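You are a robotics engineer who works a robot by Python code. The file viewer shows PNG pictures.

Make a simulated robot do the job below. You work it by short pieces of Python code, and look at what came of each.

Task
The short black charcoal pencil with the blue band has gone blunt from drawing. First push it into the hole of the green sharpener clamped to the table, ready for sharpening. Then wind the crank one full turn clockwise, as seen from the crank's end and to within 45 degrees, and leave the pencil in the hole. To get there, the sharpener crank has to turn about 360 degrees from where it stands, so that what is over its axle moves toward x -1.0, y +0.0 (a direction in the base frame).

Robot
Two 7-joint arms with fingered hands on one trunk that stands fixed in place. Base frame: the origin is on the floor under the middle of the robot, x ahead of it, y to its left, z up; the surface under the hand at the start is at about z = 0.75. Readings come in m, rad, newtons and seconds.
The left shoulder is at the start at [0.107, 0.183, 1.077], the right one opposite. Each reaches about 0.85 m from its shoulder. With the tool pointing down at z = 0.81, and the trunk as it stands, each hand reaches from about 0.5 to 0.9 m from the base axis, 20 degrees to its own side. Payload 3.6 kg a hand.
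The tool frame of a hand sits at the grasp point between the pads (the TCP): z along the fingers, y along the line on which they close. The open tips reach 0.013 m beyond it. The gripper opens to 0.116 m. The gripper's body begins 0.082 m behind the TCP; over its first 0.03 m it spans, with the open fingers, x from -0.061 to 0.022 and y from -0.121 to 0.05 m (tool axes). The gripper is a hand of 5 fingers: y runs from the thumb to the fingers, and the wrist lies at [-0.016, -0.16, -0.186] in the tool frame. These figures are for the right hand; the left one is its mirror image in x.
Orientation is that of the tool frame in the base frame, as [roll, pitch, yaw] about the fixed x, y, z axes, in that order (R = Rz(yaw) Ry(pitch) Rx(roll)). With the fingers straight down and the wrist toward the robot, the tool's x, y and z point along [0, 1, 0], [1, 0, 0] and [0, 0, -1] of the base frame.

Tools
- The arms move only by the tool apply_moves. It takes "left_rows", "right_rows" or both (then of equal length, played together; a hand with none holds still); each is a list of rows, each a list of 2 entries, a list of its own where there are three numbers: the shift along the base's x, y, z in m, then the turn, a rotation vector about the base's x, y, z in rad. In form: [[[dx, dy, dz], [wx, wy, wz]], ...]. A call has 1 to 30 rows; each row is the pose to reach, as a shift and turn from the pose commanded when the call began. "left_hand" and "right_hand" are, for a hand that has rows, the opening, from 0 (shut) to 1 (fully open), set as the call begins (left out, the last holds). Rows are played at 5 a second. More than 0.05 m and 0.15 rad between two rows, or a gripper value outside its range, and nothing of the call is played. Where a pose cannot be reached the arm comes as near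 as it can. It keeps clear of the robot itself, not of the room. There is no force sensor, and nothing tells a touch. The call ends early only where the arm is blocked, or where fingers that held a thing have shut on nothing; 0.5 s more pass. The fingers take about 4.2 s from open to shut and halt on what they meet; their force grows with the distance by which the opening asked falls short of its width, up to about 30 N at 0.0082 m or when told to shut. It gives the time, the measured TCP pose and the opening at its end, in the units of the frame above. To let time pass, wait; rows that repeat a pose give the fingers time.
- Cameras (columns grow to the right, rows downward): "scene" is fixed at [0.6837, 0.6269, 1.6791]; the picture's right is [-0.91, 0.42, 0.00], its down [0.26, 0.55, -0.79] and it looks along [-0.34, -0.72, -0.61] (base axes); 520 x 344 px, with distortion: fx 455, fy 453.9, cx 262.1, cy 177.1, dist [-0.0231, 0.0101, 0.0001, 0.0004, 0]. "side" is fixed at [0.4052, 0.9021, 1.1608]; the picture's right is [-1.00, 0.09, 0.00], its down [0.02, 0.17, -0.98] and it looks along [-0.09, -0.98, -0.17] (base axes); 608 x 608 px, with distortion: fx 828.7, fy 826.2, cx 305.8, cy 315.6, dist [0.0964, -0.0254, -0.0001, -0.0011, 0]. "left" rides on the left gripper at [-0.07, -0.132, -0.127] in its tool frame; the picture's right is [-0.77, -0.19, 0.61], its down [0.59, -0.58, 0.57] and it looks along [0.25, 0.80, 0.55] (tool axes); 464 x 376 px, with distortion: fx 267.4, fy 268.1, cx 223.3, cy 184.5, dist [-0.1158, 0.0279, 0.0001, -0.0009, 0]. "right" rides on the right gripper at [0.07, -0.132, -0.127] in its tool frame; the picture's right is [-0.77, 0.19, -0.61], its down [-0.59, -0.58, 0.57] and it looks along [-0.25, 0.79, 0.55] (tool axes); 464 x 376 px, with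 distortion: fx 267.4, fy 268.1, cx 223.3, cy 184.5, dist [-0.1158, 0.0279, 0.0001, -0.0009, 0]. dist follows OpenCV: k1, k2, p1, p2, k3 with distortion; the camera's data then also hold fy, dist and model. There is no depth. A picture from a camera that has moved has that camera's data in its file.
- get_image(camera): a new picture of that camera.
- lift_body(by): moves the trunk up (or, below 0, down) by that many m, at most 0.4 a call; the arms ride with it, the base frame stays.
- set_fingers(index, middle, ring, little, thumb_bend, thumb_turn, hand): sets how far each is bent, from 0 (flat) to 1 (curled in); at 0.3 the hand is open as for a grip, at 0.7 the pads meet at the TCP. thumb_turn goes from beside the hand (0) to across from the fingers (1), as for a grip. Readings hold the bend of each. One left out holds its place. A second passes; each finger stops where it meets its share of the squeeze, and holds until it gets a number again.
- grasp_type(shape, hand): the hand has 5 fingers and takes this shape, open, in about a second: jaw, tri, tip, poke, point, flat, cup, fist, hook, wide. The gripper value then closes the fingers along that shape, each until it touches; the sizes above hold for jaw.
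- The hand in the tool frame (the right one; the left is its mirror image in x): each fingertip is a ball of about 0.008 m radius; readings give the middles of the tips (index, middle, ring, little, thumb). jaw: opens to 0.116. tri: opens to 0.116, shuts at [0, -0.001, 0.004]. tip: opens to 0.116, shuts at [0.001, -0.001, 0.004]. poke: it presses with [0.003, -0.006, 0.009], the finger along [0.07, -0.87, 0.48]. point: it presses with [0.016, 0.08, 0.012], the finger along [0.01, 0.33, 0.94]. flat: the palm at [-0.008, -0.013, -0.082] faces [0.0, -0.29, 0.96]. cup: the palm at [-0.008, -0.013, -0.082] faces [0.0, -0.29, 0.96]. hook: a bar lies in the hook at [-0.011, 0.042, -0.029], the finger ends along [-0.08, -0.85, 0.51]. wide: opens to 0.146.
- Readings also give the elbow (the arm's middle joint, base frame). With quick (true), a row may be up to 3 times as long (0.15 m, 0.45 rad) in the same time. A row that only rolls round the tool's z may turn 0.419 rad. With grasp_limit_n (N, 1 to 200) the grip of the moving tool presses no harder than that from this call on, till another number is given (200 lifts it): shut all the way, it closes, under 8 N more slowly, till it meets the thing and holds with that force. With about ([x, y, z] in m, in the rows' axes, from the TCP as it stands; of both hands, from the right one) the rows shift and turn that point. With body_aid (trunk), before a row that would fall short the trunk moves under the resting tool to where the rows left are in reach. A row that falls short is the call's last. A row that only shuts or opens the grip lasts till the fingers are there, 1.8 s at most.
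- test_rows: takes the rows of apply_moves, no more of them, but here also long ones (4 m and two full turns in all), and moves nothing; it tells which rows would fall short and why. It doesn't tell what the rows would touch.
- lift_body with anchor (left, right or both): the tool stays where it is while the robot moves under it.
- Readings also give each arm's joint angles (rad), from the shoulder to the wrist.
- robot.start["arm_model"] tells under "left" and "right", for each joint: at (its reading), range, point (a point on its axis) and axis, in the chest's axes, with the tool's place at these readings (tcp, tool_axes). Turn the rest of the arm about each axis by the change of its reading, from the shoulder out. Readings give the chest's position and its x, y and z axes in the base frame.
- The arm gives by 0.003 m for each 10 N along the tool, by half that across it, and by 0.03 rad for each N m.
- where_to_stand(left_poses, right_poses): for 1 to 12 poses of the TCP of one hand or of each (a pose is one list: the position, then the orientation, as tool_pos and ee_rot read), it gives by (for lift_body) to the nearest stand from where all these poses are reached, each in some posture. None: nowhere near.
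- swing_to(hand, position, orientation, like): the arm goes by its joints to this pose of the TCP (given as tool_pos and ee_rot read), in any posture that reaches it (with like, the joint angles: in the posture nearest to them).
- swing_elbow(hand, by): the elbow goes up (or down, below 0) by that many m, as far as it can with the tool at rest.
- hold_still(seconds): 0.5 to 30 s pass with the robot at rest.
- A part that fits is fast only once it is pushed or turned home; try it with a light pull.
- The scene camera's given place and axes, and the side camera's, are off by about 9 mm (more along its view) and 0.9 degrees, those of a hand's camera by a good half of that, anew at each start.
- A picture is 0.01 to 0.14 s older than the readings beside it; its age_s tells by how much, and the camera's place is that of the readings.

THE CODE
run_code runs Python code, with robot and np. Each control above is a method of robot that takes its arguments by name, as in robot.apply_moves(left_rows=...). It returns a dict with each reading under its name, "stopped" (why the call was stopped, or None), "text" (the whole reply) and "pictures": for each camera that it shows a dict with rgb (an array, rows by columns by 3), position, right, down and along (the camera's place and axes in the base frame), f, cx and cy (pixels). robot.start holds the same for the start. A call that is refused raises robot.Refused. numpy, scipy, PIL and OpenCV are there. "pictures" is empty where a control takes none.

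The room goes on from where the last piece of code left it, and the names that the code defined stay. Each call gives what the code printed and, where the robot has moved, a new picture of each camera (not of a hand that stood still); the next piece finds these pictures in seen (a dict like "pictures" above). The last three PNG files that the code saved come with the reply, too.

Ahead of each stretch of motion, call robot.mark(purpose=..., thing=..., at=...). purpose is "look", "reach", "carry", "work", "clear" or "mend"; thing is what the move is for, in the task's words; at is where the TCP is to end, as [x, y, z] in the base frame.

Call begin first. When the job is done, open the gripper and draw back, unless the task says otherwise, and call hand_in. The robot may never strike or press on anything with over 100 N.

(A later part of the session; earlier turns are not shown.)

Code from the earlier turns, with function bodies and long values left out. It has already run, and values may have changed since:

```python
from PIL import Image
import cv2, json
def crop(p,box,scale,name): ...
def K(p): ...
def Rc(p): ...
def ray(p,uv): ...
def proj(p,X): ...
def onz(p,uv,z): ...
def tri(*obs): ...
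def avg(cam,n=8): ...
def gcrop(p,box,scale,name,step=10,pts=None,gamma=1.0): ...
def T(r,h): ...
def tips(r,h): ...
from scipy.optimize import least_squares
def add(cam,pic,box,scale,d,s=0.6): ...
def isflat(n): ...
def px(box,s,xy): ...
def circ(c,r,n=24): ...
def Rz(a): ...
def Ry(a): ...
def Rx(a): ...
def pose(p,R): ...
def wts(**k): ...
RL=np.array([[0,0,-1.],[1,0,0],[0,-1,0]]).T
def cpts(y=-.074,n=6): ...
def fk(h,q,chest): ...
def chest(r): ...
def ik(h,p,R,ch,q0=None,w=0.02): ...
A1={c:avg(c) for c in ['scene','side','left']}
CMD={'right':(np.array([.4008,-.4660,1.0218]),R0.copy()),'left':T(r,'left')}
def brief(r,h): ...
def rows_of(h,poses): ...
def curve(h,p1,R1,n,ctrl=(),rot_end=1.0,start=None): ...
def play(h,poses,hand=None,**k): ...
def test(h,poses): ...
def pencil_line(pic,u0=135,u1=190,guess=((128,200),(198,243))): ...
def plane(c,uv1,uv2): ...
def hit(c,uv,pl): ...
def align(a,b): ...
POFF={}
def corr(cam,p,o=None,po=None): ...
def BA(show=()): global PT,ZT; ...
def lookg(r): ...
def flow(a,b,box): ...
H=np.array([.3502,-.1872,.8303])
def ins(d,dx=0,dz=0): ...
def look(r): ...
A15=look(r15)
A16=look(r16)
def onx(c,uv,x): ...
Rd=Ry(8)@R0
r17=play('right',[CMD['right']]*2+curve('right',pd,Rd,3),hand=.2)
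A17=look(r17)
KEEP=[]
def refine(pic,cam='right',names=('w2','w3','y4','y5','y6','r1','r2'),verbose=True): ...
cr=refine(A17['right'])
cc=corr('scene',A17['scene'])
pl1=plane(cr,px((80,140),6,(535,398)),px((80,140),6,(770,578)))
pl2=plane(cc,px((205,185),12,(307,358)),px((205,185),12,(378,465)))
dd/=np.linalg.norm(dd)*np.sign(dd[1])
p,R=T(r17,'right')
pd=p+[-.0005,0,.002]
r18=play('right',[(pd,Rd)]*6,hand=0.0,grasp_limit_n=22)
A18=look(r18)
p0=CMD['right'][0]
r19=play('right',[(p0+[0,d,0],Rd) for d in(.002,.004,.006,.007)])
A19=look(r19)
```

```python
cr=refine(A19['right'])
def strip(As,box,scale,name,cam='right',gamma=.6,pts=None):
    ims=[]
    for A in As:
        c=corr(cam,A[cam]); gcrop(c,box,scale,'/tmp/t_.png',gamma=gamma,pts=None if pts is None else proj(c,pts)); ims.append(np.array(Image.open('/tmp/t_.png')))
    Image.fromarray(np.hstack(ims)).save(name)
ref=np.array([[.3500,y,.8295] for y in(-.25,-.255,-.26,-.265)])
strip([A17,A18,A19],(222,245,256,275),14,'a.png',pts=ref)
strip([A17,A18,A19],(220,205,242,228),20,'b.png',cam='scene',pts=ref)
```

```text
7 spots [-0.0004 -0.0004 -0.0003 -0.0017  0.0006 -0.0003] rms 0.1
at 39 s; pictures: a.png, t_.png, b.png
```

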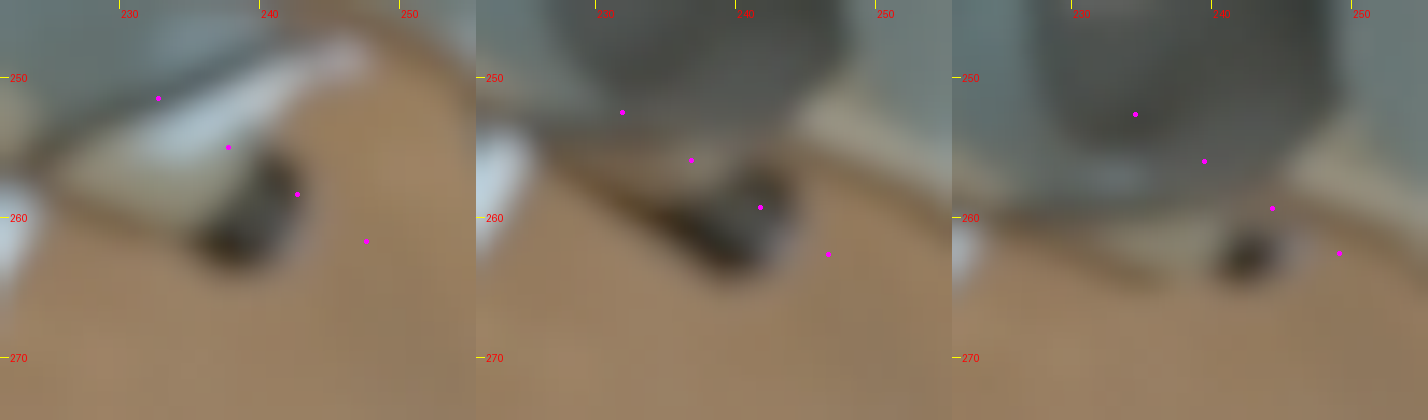

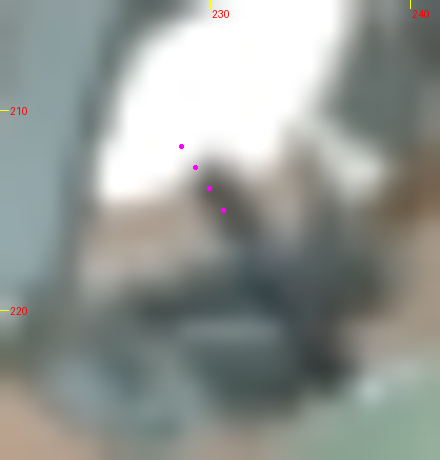

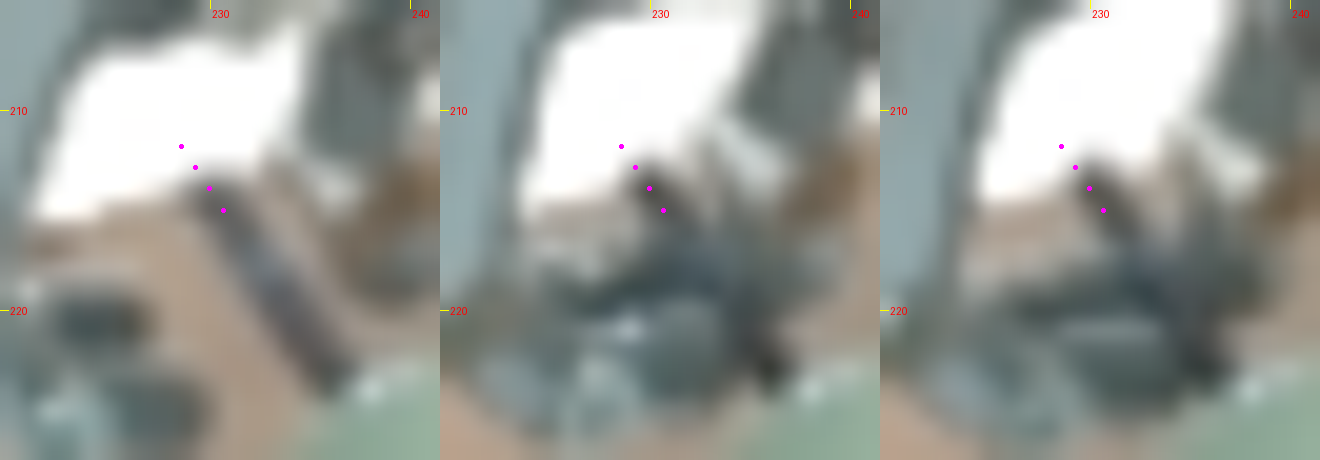

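```python
robot.mark(purpose='work',thing='check with a light pull that the pencil is seated',at=[float(v) for v in p0+[0,-.003,0]])
r20=play('right',[(p0+[0,d,0],Rd) for d in(.004,.002,0,-.0015,-.003)],hand=0.0,grasp_limit_n=3)
A20=look(r20); refine(A20['right'])
strip([A18,A19,A20],(222,245,256,275),14,'b.png',pts=ref)
strip([A18,A19,A20],(220,205,242,228),20,'c.png',cam='scene',pts=ref)
import os; os.remove('/tmp/t_.png')
```

```text
t 40.2 stopped None
  tool_pos [0.3528, -0.2376, 0.8306]
  ee_rot [-2.998, 0.001, 1.567]
  opening 0.0053
  bend [0.71, 0.71, 1.0, 1.0, 0.65, 1.0]
  fingertips [[0.0095, 0.003, 0.0043], [-0.01, 0.0037, 0.0041], [-0.0261, -0.0263, -0.0622], [-0.0373, -0.0273, -0.0693], [-0.0002, -0.0115, 0.0028]]
  joint angles [-0.281, 0.705, -0.26, 2.292, 0.18, -1.105, 0.609]
  elbow [-0.0357, -0.3873, 1.0269]
  err [ 0.0002 -0.0015 -0.0008] [-0.001  0.004 -0.004] chest [0.0144, -0.0008, 1.263]
[[ 0.3487 -0.1513  0.814 ]
 [ 0.3485 -0.1727  0.8156]
 [ 0.3476 -0.2645  0.8226]]
7 spots [-0.0006 -0.0005 -0.0002 -0.0022  0.0016  0.0005] rms 0.09
at 40 s; pictures: scene, right, side, a.png, b.png, c.png
```

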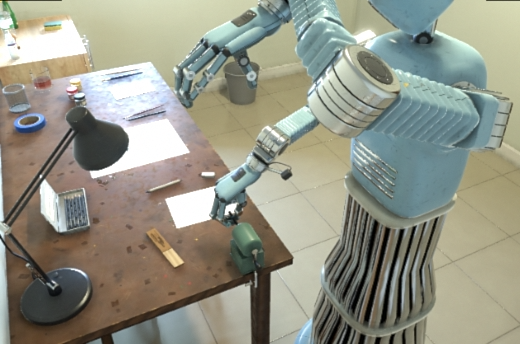

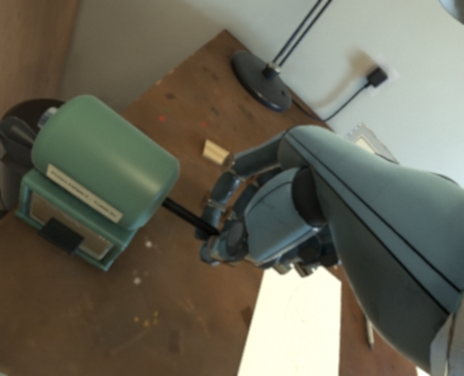

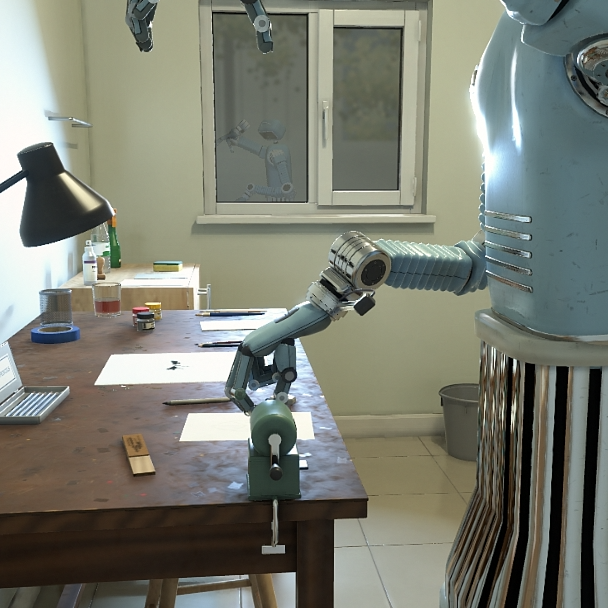

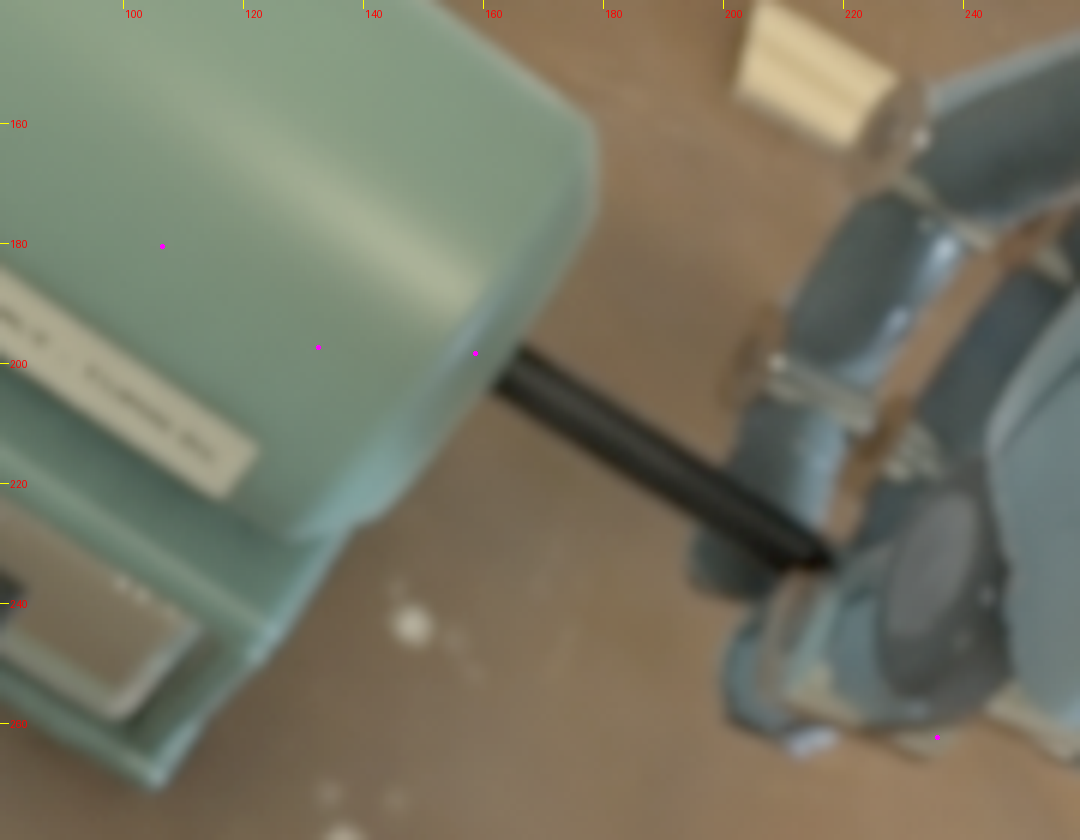

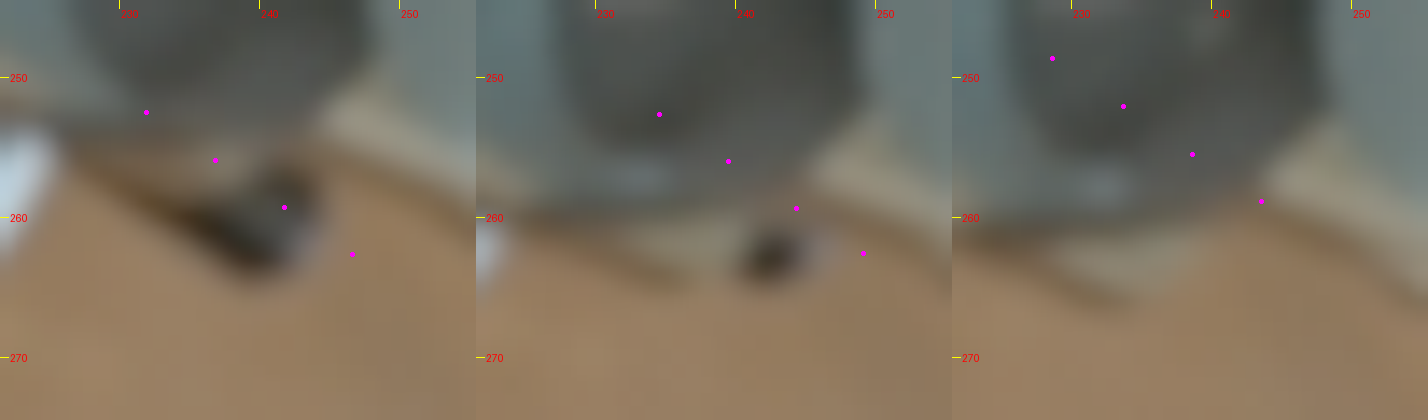

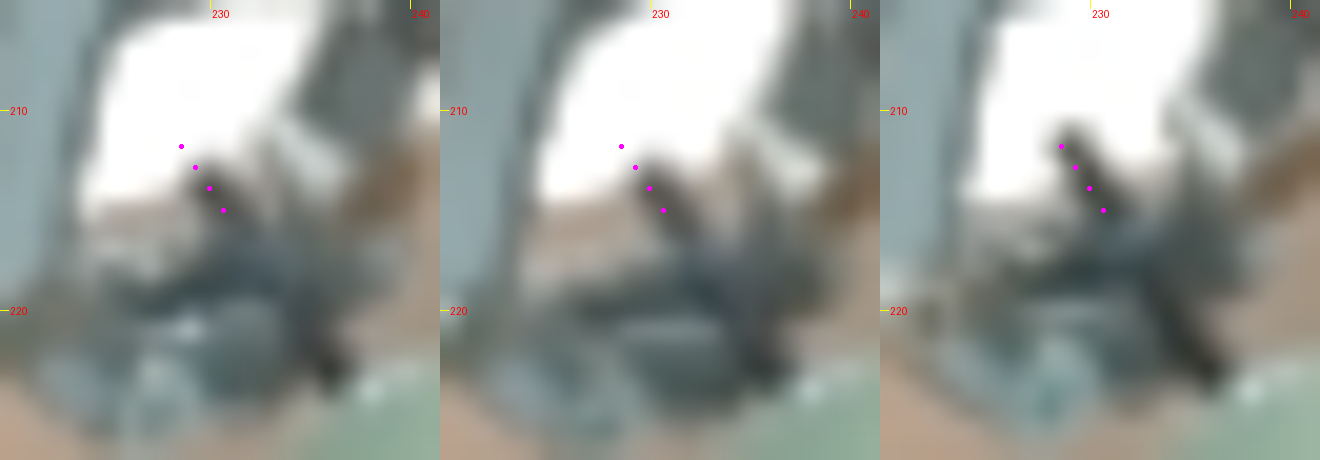

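```python
def pen(A,e1,e2,sxy,s2=None):
    cr=corr('right',A['right']);cc=corr('scene',A['scene'])
    pl=plane(cr,px((80,140),6,e1),px((80,140),6,e2))
    E=hit(cc,px((220,205),20,sxy),pl); F=hit(cc,px((220,205),20,s2),pl)
    return E,F,(F-E)/np.linalg.norm(F-E),(H-pl[0])@pl[1]
print(pen(A17,(535,398),(770,578),(199,174),(328,378)))
print(pen(A18,(532,405),(770,578),(643-440,160),(770-440,378)))
print(pen(A19,(556,408),(790,583),(1083-880,160),(1210-880,378)))
print(pen(A20,(513,367),(790,548),(1063-880,126),(1210-880,372)))
A20['left']=avg('left')
gcrop(corr('side',A20['side']),(240,375,300,425),16,'b.png',gamma=.6,pts=proj(corr('side',A20['side']),ref))
```

```text
(array([ 0.349 , -0.2613,  0.8269]), array([ 0.3502, -0.2132,  0.8286]), array([0.0238, 0.999 , 0.0367]), np.float64(5.701417543762961e-05))
(array([ 0.3488, -0.2601,  0.8303]), array([ 0.3503, -0.2121,  0.8296]), array([ 0.0324,  0.9994, -0.0155]), np.float64(0.00010231265729050792))
(array([ 0.3485, -0.2608,  0.8296]), array([ 0.3504, -0.212 ,  0.8297]), array([0.0385, 0.9993, 0.0017]), np.float64(0.0005871120942214165))
(array([ 0.3507, -0.2619,  0.836 ]), array([ 0.3511, -0.2101,  0.8327]), array([ 0.0062,  0.9979, -0.0639]), np.float64(0.0013708493239153571))
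at 40 s; pictures: b.png
```

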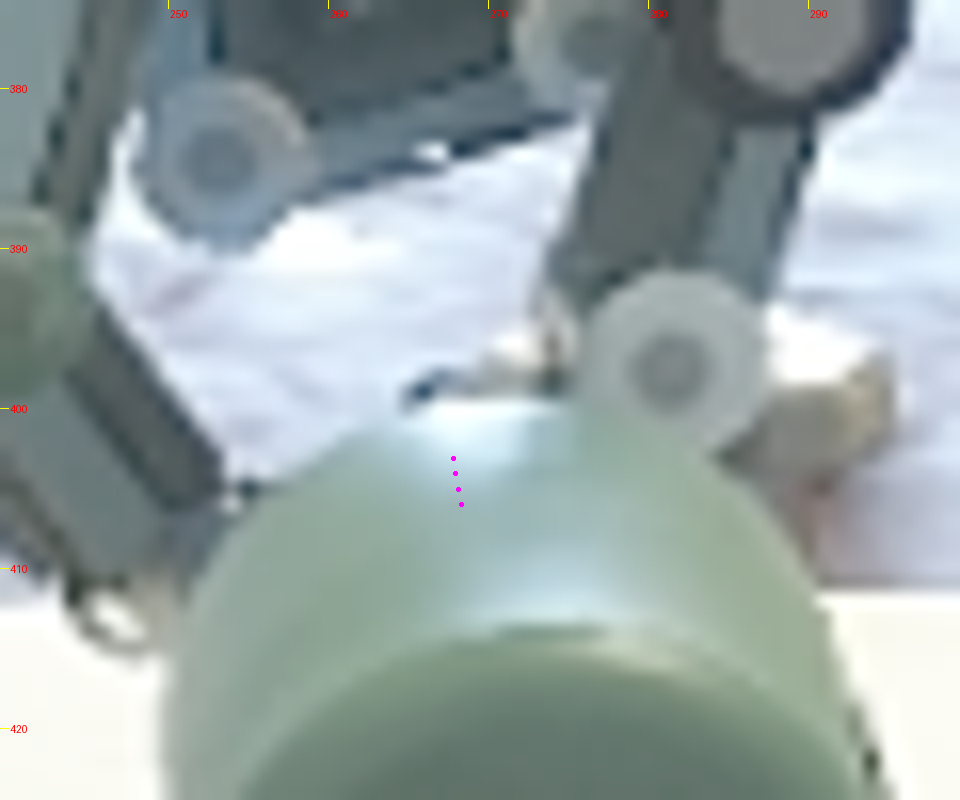

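```python
robot.mark(purpose='work',thing='check that the pencil is seated',at=[float(v) for v in CMD['right'][0]])
r21=play('right',[CMD['right']],hand=.2)
A21=look(r21); refine(A21['right'])
def strip(As,box,scale,name,cam='right',gamma=.6,pts=None):
    ims=[]
    for A in As:
        c=corr(cam,A[cam]); gcrop(c,box,scale,name,gamma=gamma,pts=None if pts is None else proj(c,pts)); ims.append(np.array(Image.open(name)))
    Image.fromarray(np.hstack(ims)).save(name)
strip([A17,A21],(222,240,260,275),18,'b.png',pts=ref)
strip([A17,A21],(220,205,242,228),24,'c.png',cam='scene',pts=ref)
```

```text
t 41.4 stopped None
  tool_pos [0.3502, -0.2368, 0.8323]
  ee_rot [-2.998, 0.001, 1.569]
  opening 0.0167
  bend [0.62, 0.62, 0.95, 0.96, 0.66, 1.0]
  fingertips [[0.0092, 0.0193, 0.0056], [-0.009, 0.0186, 0.0054], [-0.027, -0.0273, -0.0505], [-0.0371, -0.028, -0.06], [0.0005, -0.0174, 0.005]]
  joint angles [-0.281, 0.707, -0.26, 2.297, 0.183, -1.108, 0.607]
  elbow [-0.0399, -0.3861, 1.0279]
  err [-0.0024 -0.0007  0.0009] [-0.001  0.004 -0.002] chest [0.0139, -0.0008, 1.263]
[[ 0.346  -0.1505  0.8157]
 [ 0.3458 -0.172   0.8173]
 [ 0.3451 -0.2637  0.8243]]
7 spots [ 0.0008  0.     -0.0007 -0.0015 -0.0006  0.0006] rms 0.1
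at 42 s; pictures: scene, right, side, a.png, b.png, c.png
```

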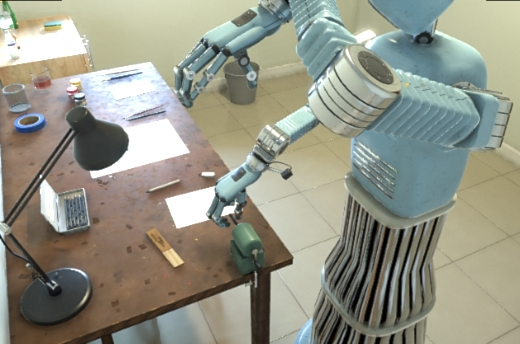

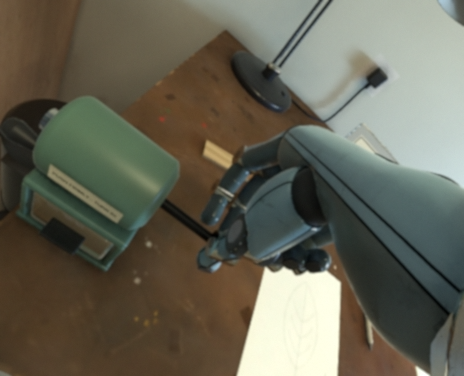

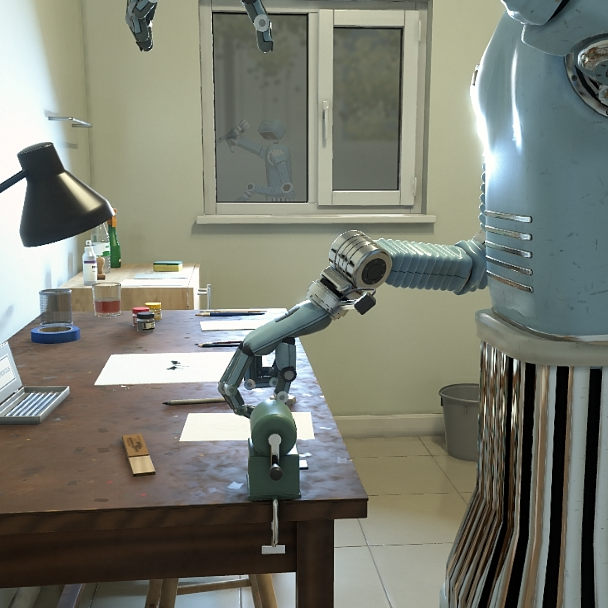

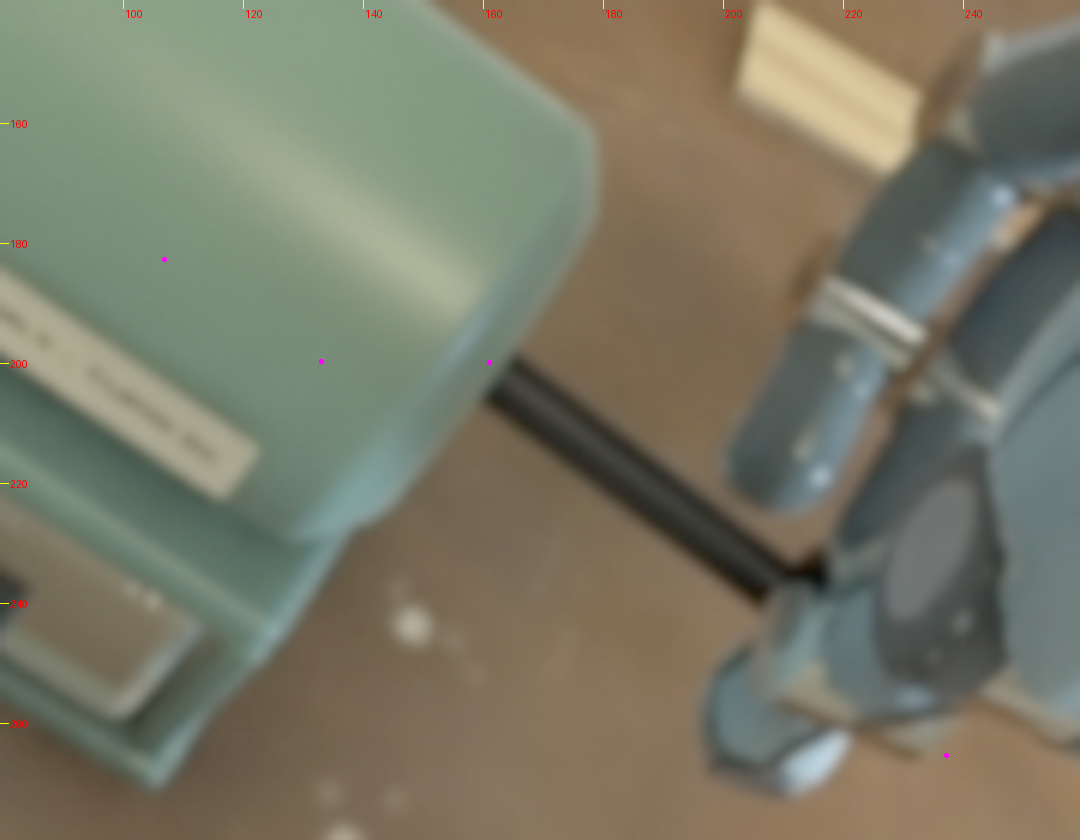

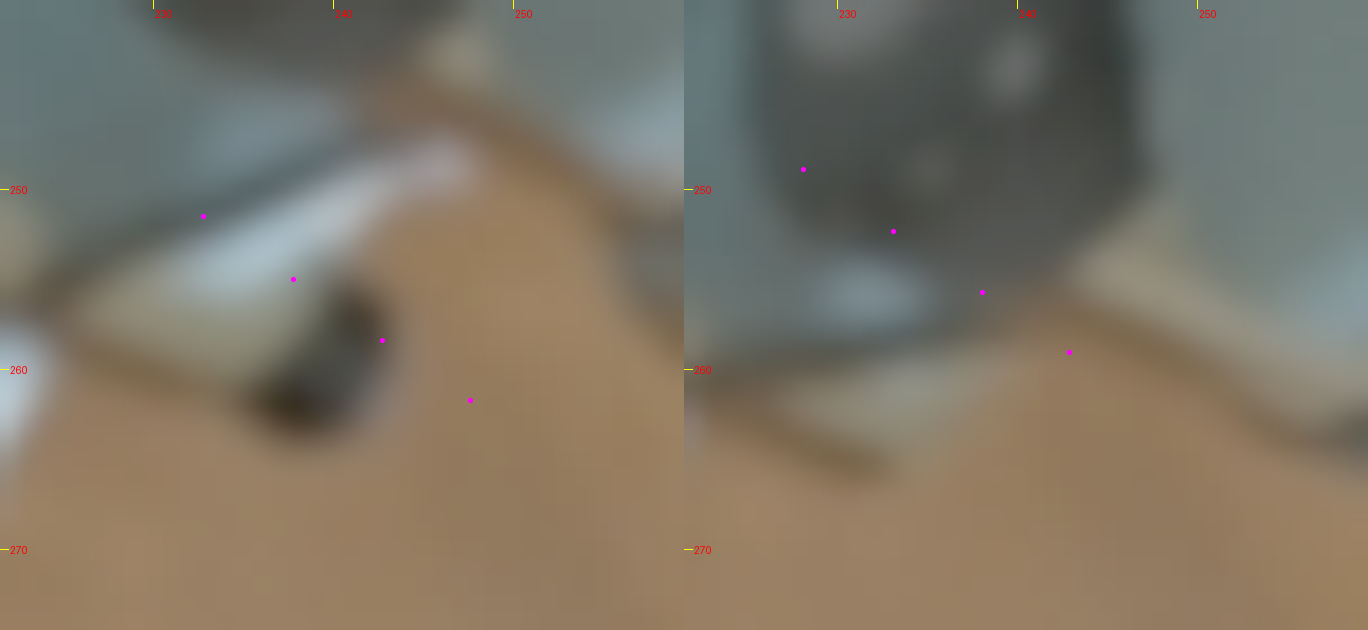

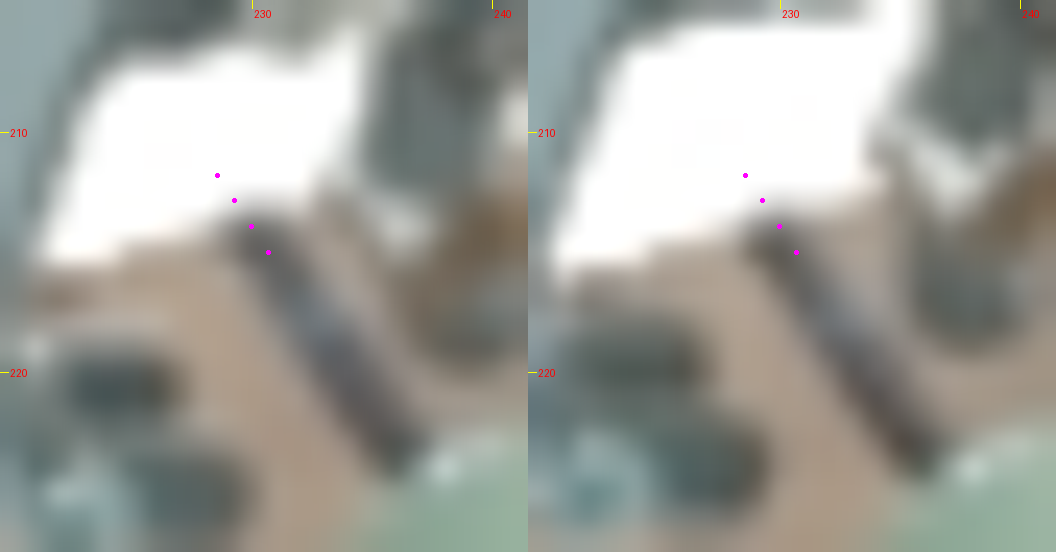

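```python
CMD['right']=(np.array([.3515,-.2372,.8315]),CMD['right'][1])
pe=np.array([.3535,-.224,.8345])
robot.mark(purpose='work',thing='check with a light pull that the pencil is seated',at=[float(v) for v in pe])
r22=play('right',curve('right',pe,Rd,2))
r22=play('right',[(pe,Rd)],hand=0.0,grasp_limit_n=3)
A22=look(r22); refine(A22['right'])
strip([A17,A22],(222,240,262,280),16,'b.png',pts=ref)
```

```text
t 42.5 stopped None
  tool_pos [0.3554, -0.2231, 0.8369]
  ee_rot [-2.998, 0.003, 1.569]
  opening 0.0162
  bend [0.62, 0.62, 0.95, 0.96, 0.66, 1.0]
  fingertips [[0.0092, 0.0193, 0.0056], [-0.009, 0.0186, 0.0054], [-0.027, -0.0273, -0.0505], [-0.0371, -0.028, -0.06], [0.0005, -0.0174, 0.005]]
  joint angles [-0.251, 0.677, -0.286, 2.309, 0.154, -1.155, 0.614]
  elbow [-0.0283, -0.3798, 1.0195]
  err [0.0019 0.0009 0.0024] [-0.003  0.004 -0.002] chest [0.014, -0.0007, 1.263]
t 44.0 stopped None
  tool_pos [0.3552, -0.2234, 0.8368]
  ee_rot [-2.998, 0.001, 1.569]
  opening 0.0021
  bend [0.71, 0.71, 0.96, 0.97, 0.64, 1.0]
  fingertips [[0.0103, 0.0047, 0.0045], [-0.0088, 0.0053, 0.0046], [-0.0259, -0.0264, -0.0529], [-0.0373, -0.0283, -0.0624], [0.0005, -0.0154, 0.0042]]
  joint angles [-0.251, 0.677, -0.286, 2.309, 0.155, -1.155, 0.614]
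  elbow [-0.0283, -0.3798, 1.0195]
  err [0.0017 0.0006 0.0023] [-0.001  0.004 -0.002] chest [0.014, -0.0008, 1.263]
[[ 0.351  -0.1371  0.8202]
 [ 0.3508 -0.1586  0.8218]
 [ 0.3501 -0.2503  0.8288]]
7 spots [ 0.0004 -0.0002 -0.0012 -0.0016 -0.0008 -0.0002] rms 0.11
at 44 s; pictures: scene, right, side, a.png, c.png, b.png
```

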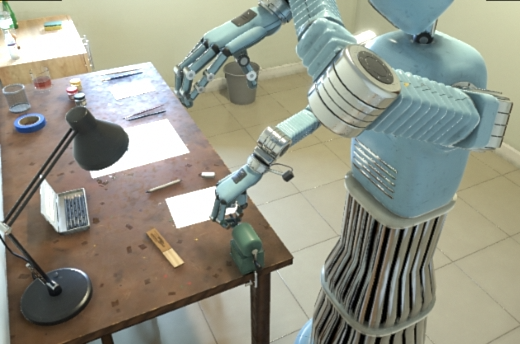

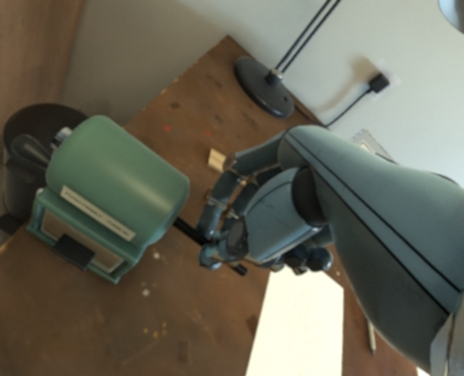

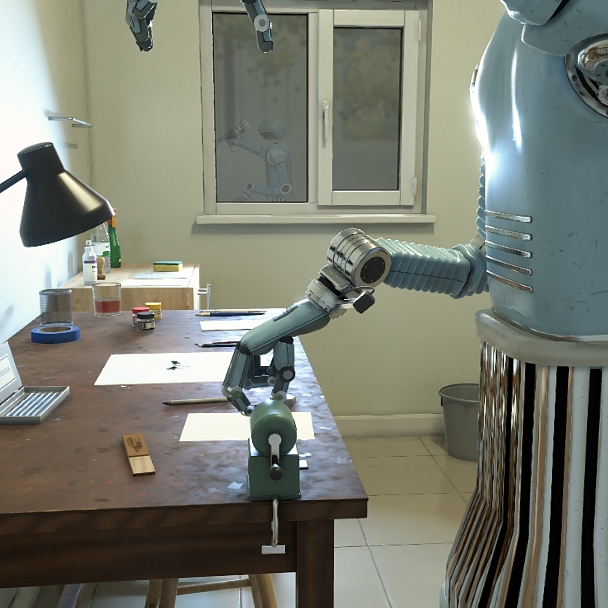

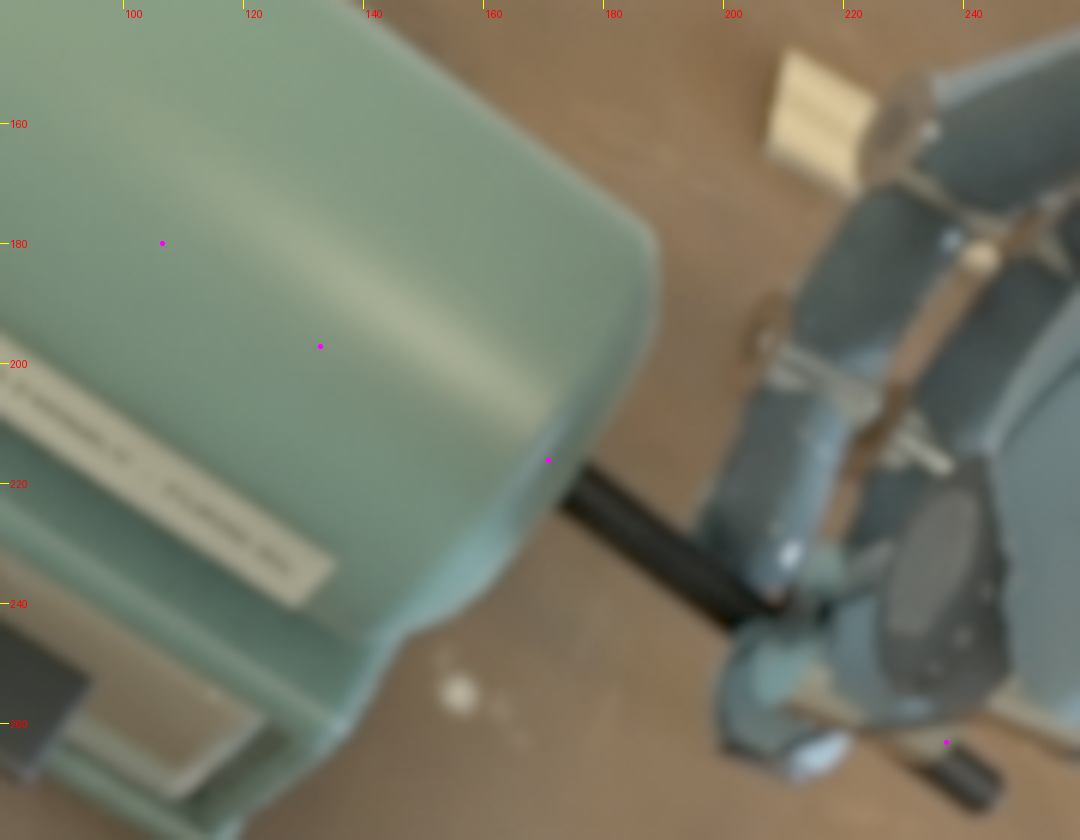

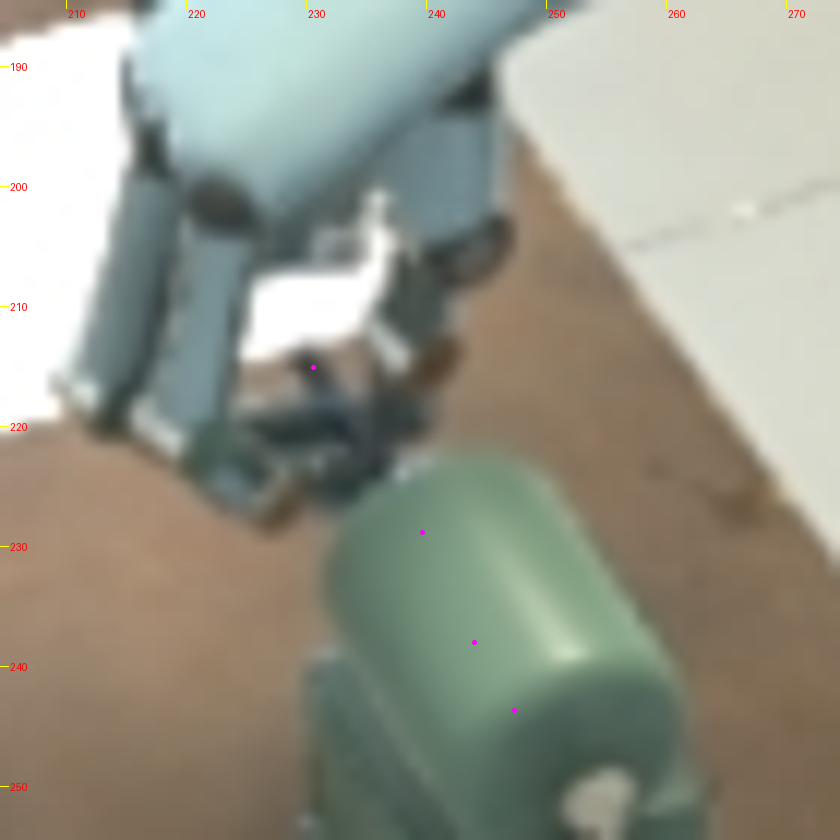

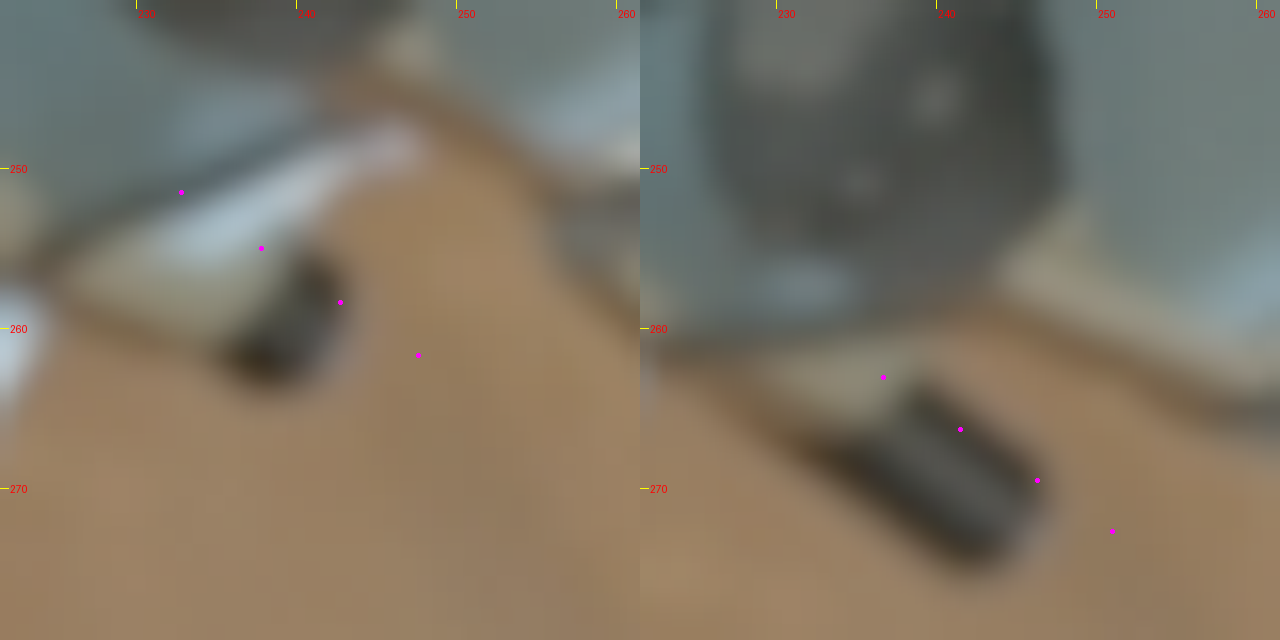

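```python
r23=play('right',[(pe+[0,d,.0005],Rd) for d in(-.0015,-.003,-.0045)])
A23=look(r23); refine(A23['right'])
strip([A22,A23],(222,240,262,280),16,'b.png',pts=ref)
```

```text
t 45.0 stopped None
  tool_pos [0.3545, -0.226, 0.8369]
  ee_rot [-2.998, 0.001, 1.569]
  opening 0.0027
  bend [0.71, 0.71, 0.98, 0.99, 0.64, 1.0]
  fingertips [[0.0099, 0.0049, 0.0042], [-0.0089, 0.0042, 0.0038], [-0.025, -0.0269, -0.0574], [-0.0369, -0.028, -0.0648], [0.0005, -0.0154, 0.0042]]
  joint angles [-0.257, 0.686, -0.276, 2.307, 0.168, -1.147, 0.613]
  elbow [-0.028, -0.3831, 1.0219]
  err [0.001  0.0025 0.0019] [-0.001  0.004 -0.002] chest [0.0139, -0.0005, 1.263]
[[ 0.3503 -0.1397  0.8203]
 [ 0.3501 -0.1612  0.8219]
 [ 0.3494 -0.2529  0.8289]]
7 spots [ 0.0013  0.0004  0.     -0.0001 -0.0013  0.0006] rms 0.1
at 45 s; pictures: scene, right, side, a.png, c.png, b.png
```

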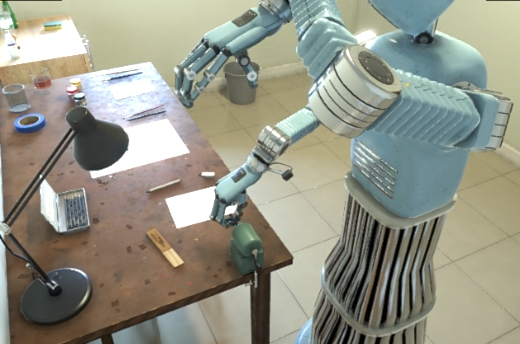

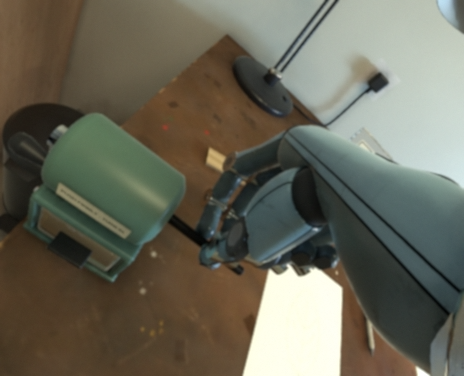

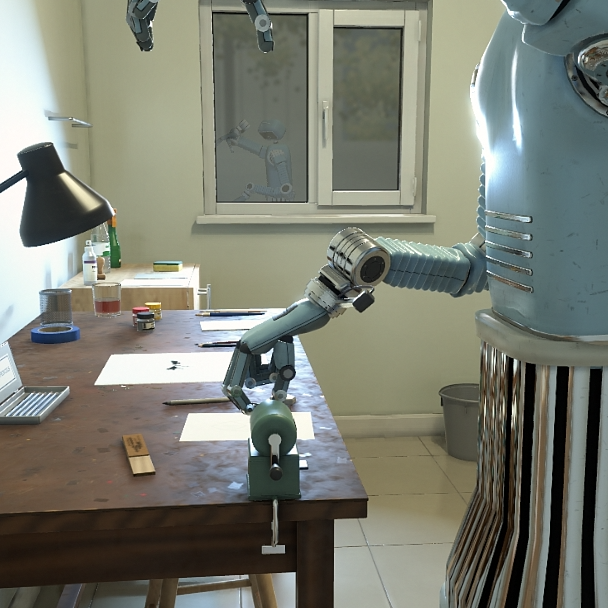

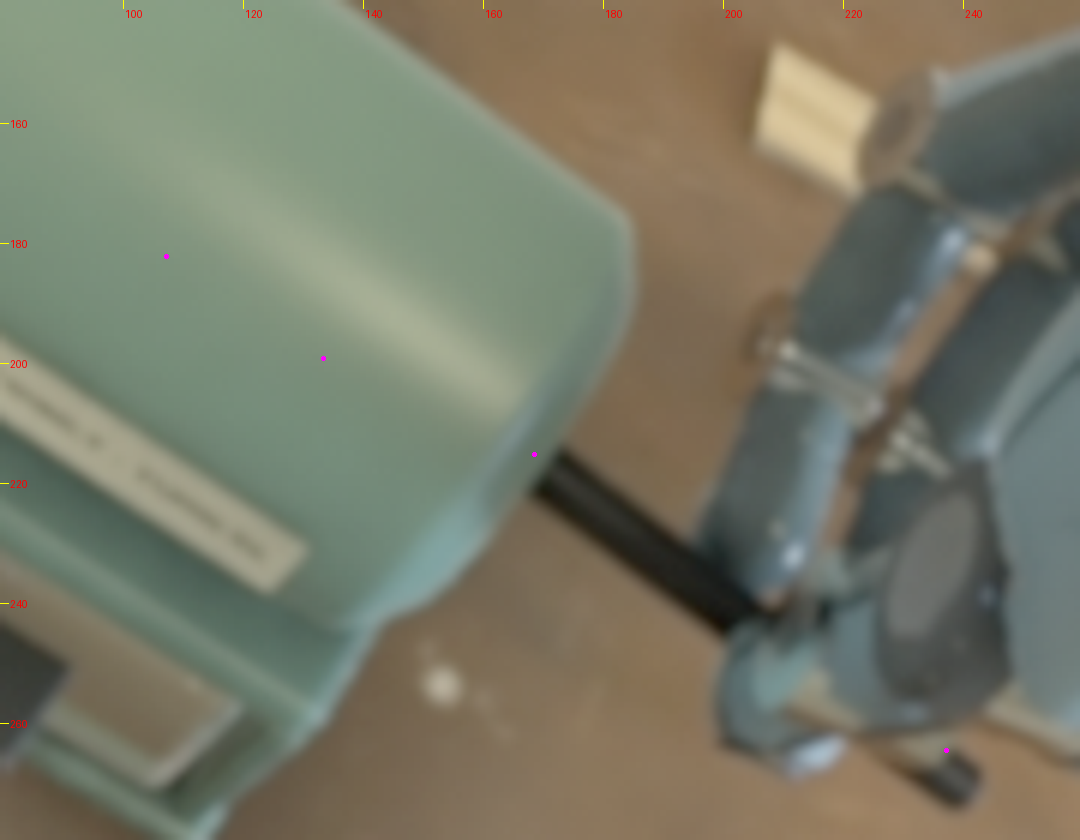

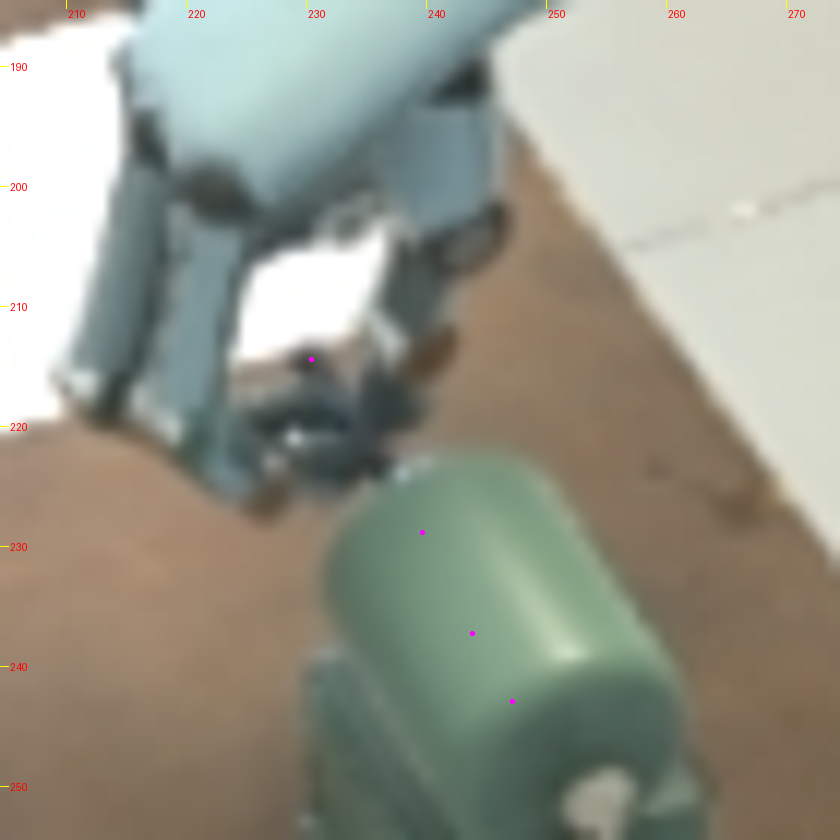

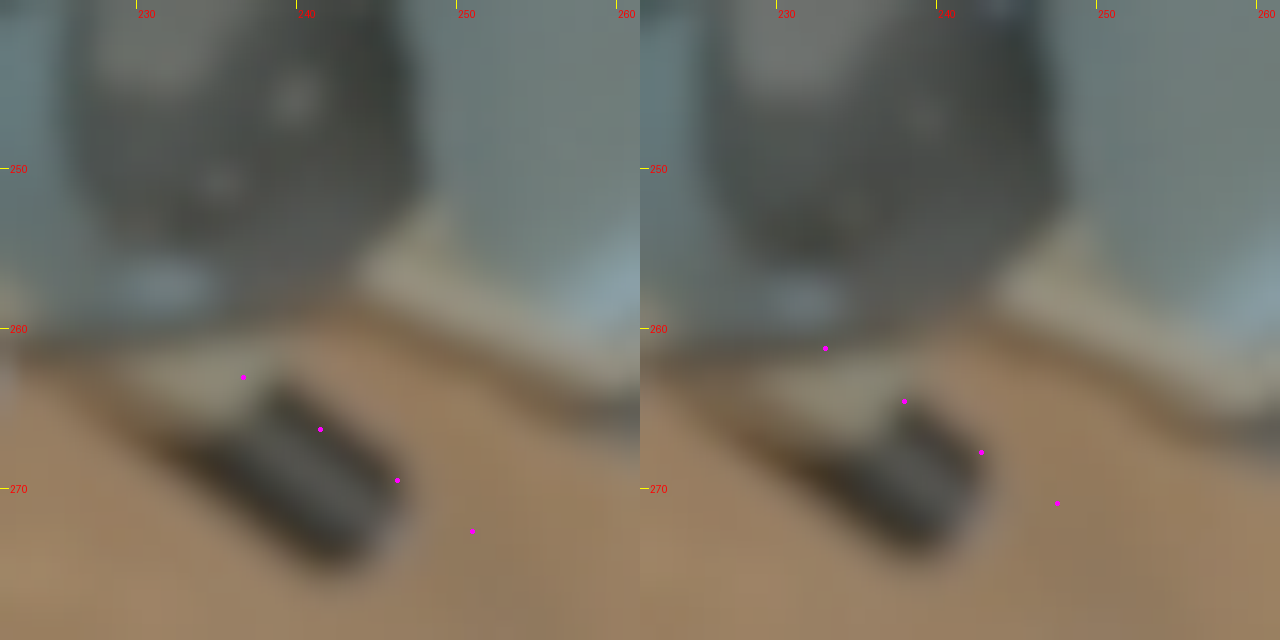

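```python
cr=corr('right',A22['right'])
mod=np.vstack([circ([.3503,-.0953,.8305],.008,12),circ([.3504,-.069,.796],.0075,12),circ([.3504,-.094,.796],.0045,8)])
gcrop(cr,(0,105,90,185),12,'a.png',gamma=.45,pts=proj(cr,mod))
print('lamp head',tri((corr('scene',A1['scene']),(100,148)),(corr('side',A1['side']),(66,222))))
ch=chest(r23); qL=np.array(r23['left_joint angles'])
CMD['left']=T(r23,'left')
for t in [30,45,60,75]:
    RK=Ry(t)@RL
    q,e,m,el=ik('left',np.array([.35,-.035,.797]),RK,ch,np.array([-.1,.3,-.6,1.9,.6,-.6,1.6])); print(t,q.round(2),round(m,2),el)
    ps=curve('left',np.array([.35,-.035,.797]),RK,20,ctrl=[[.42,.06,1.15],[.36,.08,.82]],rot_end=.8)
    test('left',ps+[(np.array(c),RK) for c in cpts(n=9)])
```

```text
lamp head (array([ 0.6354, -0.3373,  1.0869]), [array([ 0.5, -0.4]), array([-1. ,  0.4])])
30 [-0.11  0.5  -0.76  1.72  0.98 -0.09  1.19] 0.8 [0.0033 0.3252 0.9798]
left hand would fall short: row 7, 8, 9, 10, 11, 12, 13, 14, 15, 16, 17, 18, 19, 20, 21 (row 7: joint 4, 6 at its end (1 is at the shoulder); short by 0.021 m and 0.07 rad; another posture of the arm reaches the last pose; with body_aid the robot looks for a place from which the rows are in reach)
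left fingertips at the last pose, as now bent (base frame): [[0.389, -0.078, 0.779], [0.379, -0.077, 0.762], [0.37, -0.073, 0.747], [0.362, -0.053, 0.733], [0.269, -0.077, 0.838]]
45 [-0.15  0.44 -0.62  1.82  0.79 -0.47  1.51] 0.69 [-0.0056  0.309   0.9738]
every row is in reach
left fingertips at the last pose, as now bent (base frame): [[0.38, -0.078, 0.764], [0.367, -0.077, 0.75], [0.354, -0.073, 0.738], [0.343, -0.053, 0.726], [0.28, -0.077, 0.852]]
60 [-0.1   0.4  -0.54  1.86  0.79 -0.79  1.71] 0.65 [0.0115 0.3009 0.969 ]
every row is in reach
left fingertips at the last pose, as now bent (base frame): [[0.368, -0.078, 0.751], [0.351, -0.077, 0.742], [0.336, -0.073, 0.733], [0.322, -0.053, 0.725], [0.294, -0.077, 0.862]]
75 [ 0.01  0.42 -0.53  1.84  0.89 -1.02  1.91] 0.67 [0.0484 0.3046 0.9698]
every row is in reach
left fingertips at the last pose, as now bent (base frame): [[0.353, -0.078, 0.743], [0.334, -0.077, 0.738], [0.317, -0.073, 0.733], [0.302, -0.053, 0.729], [0.31, -0.077, 0.869]]
at 45 s; pictures: scene, side, a.png
```

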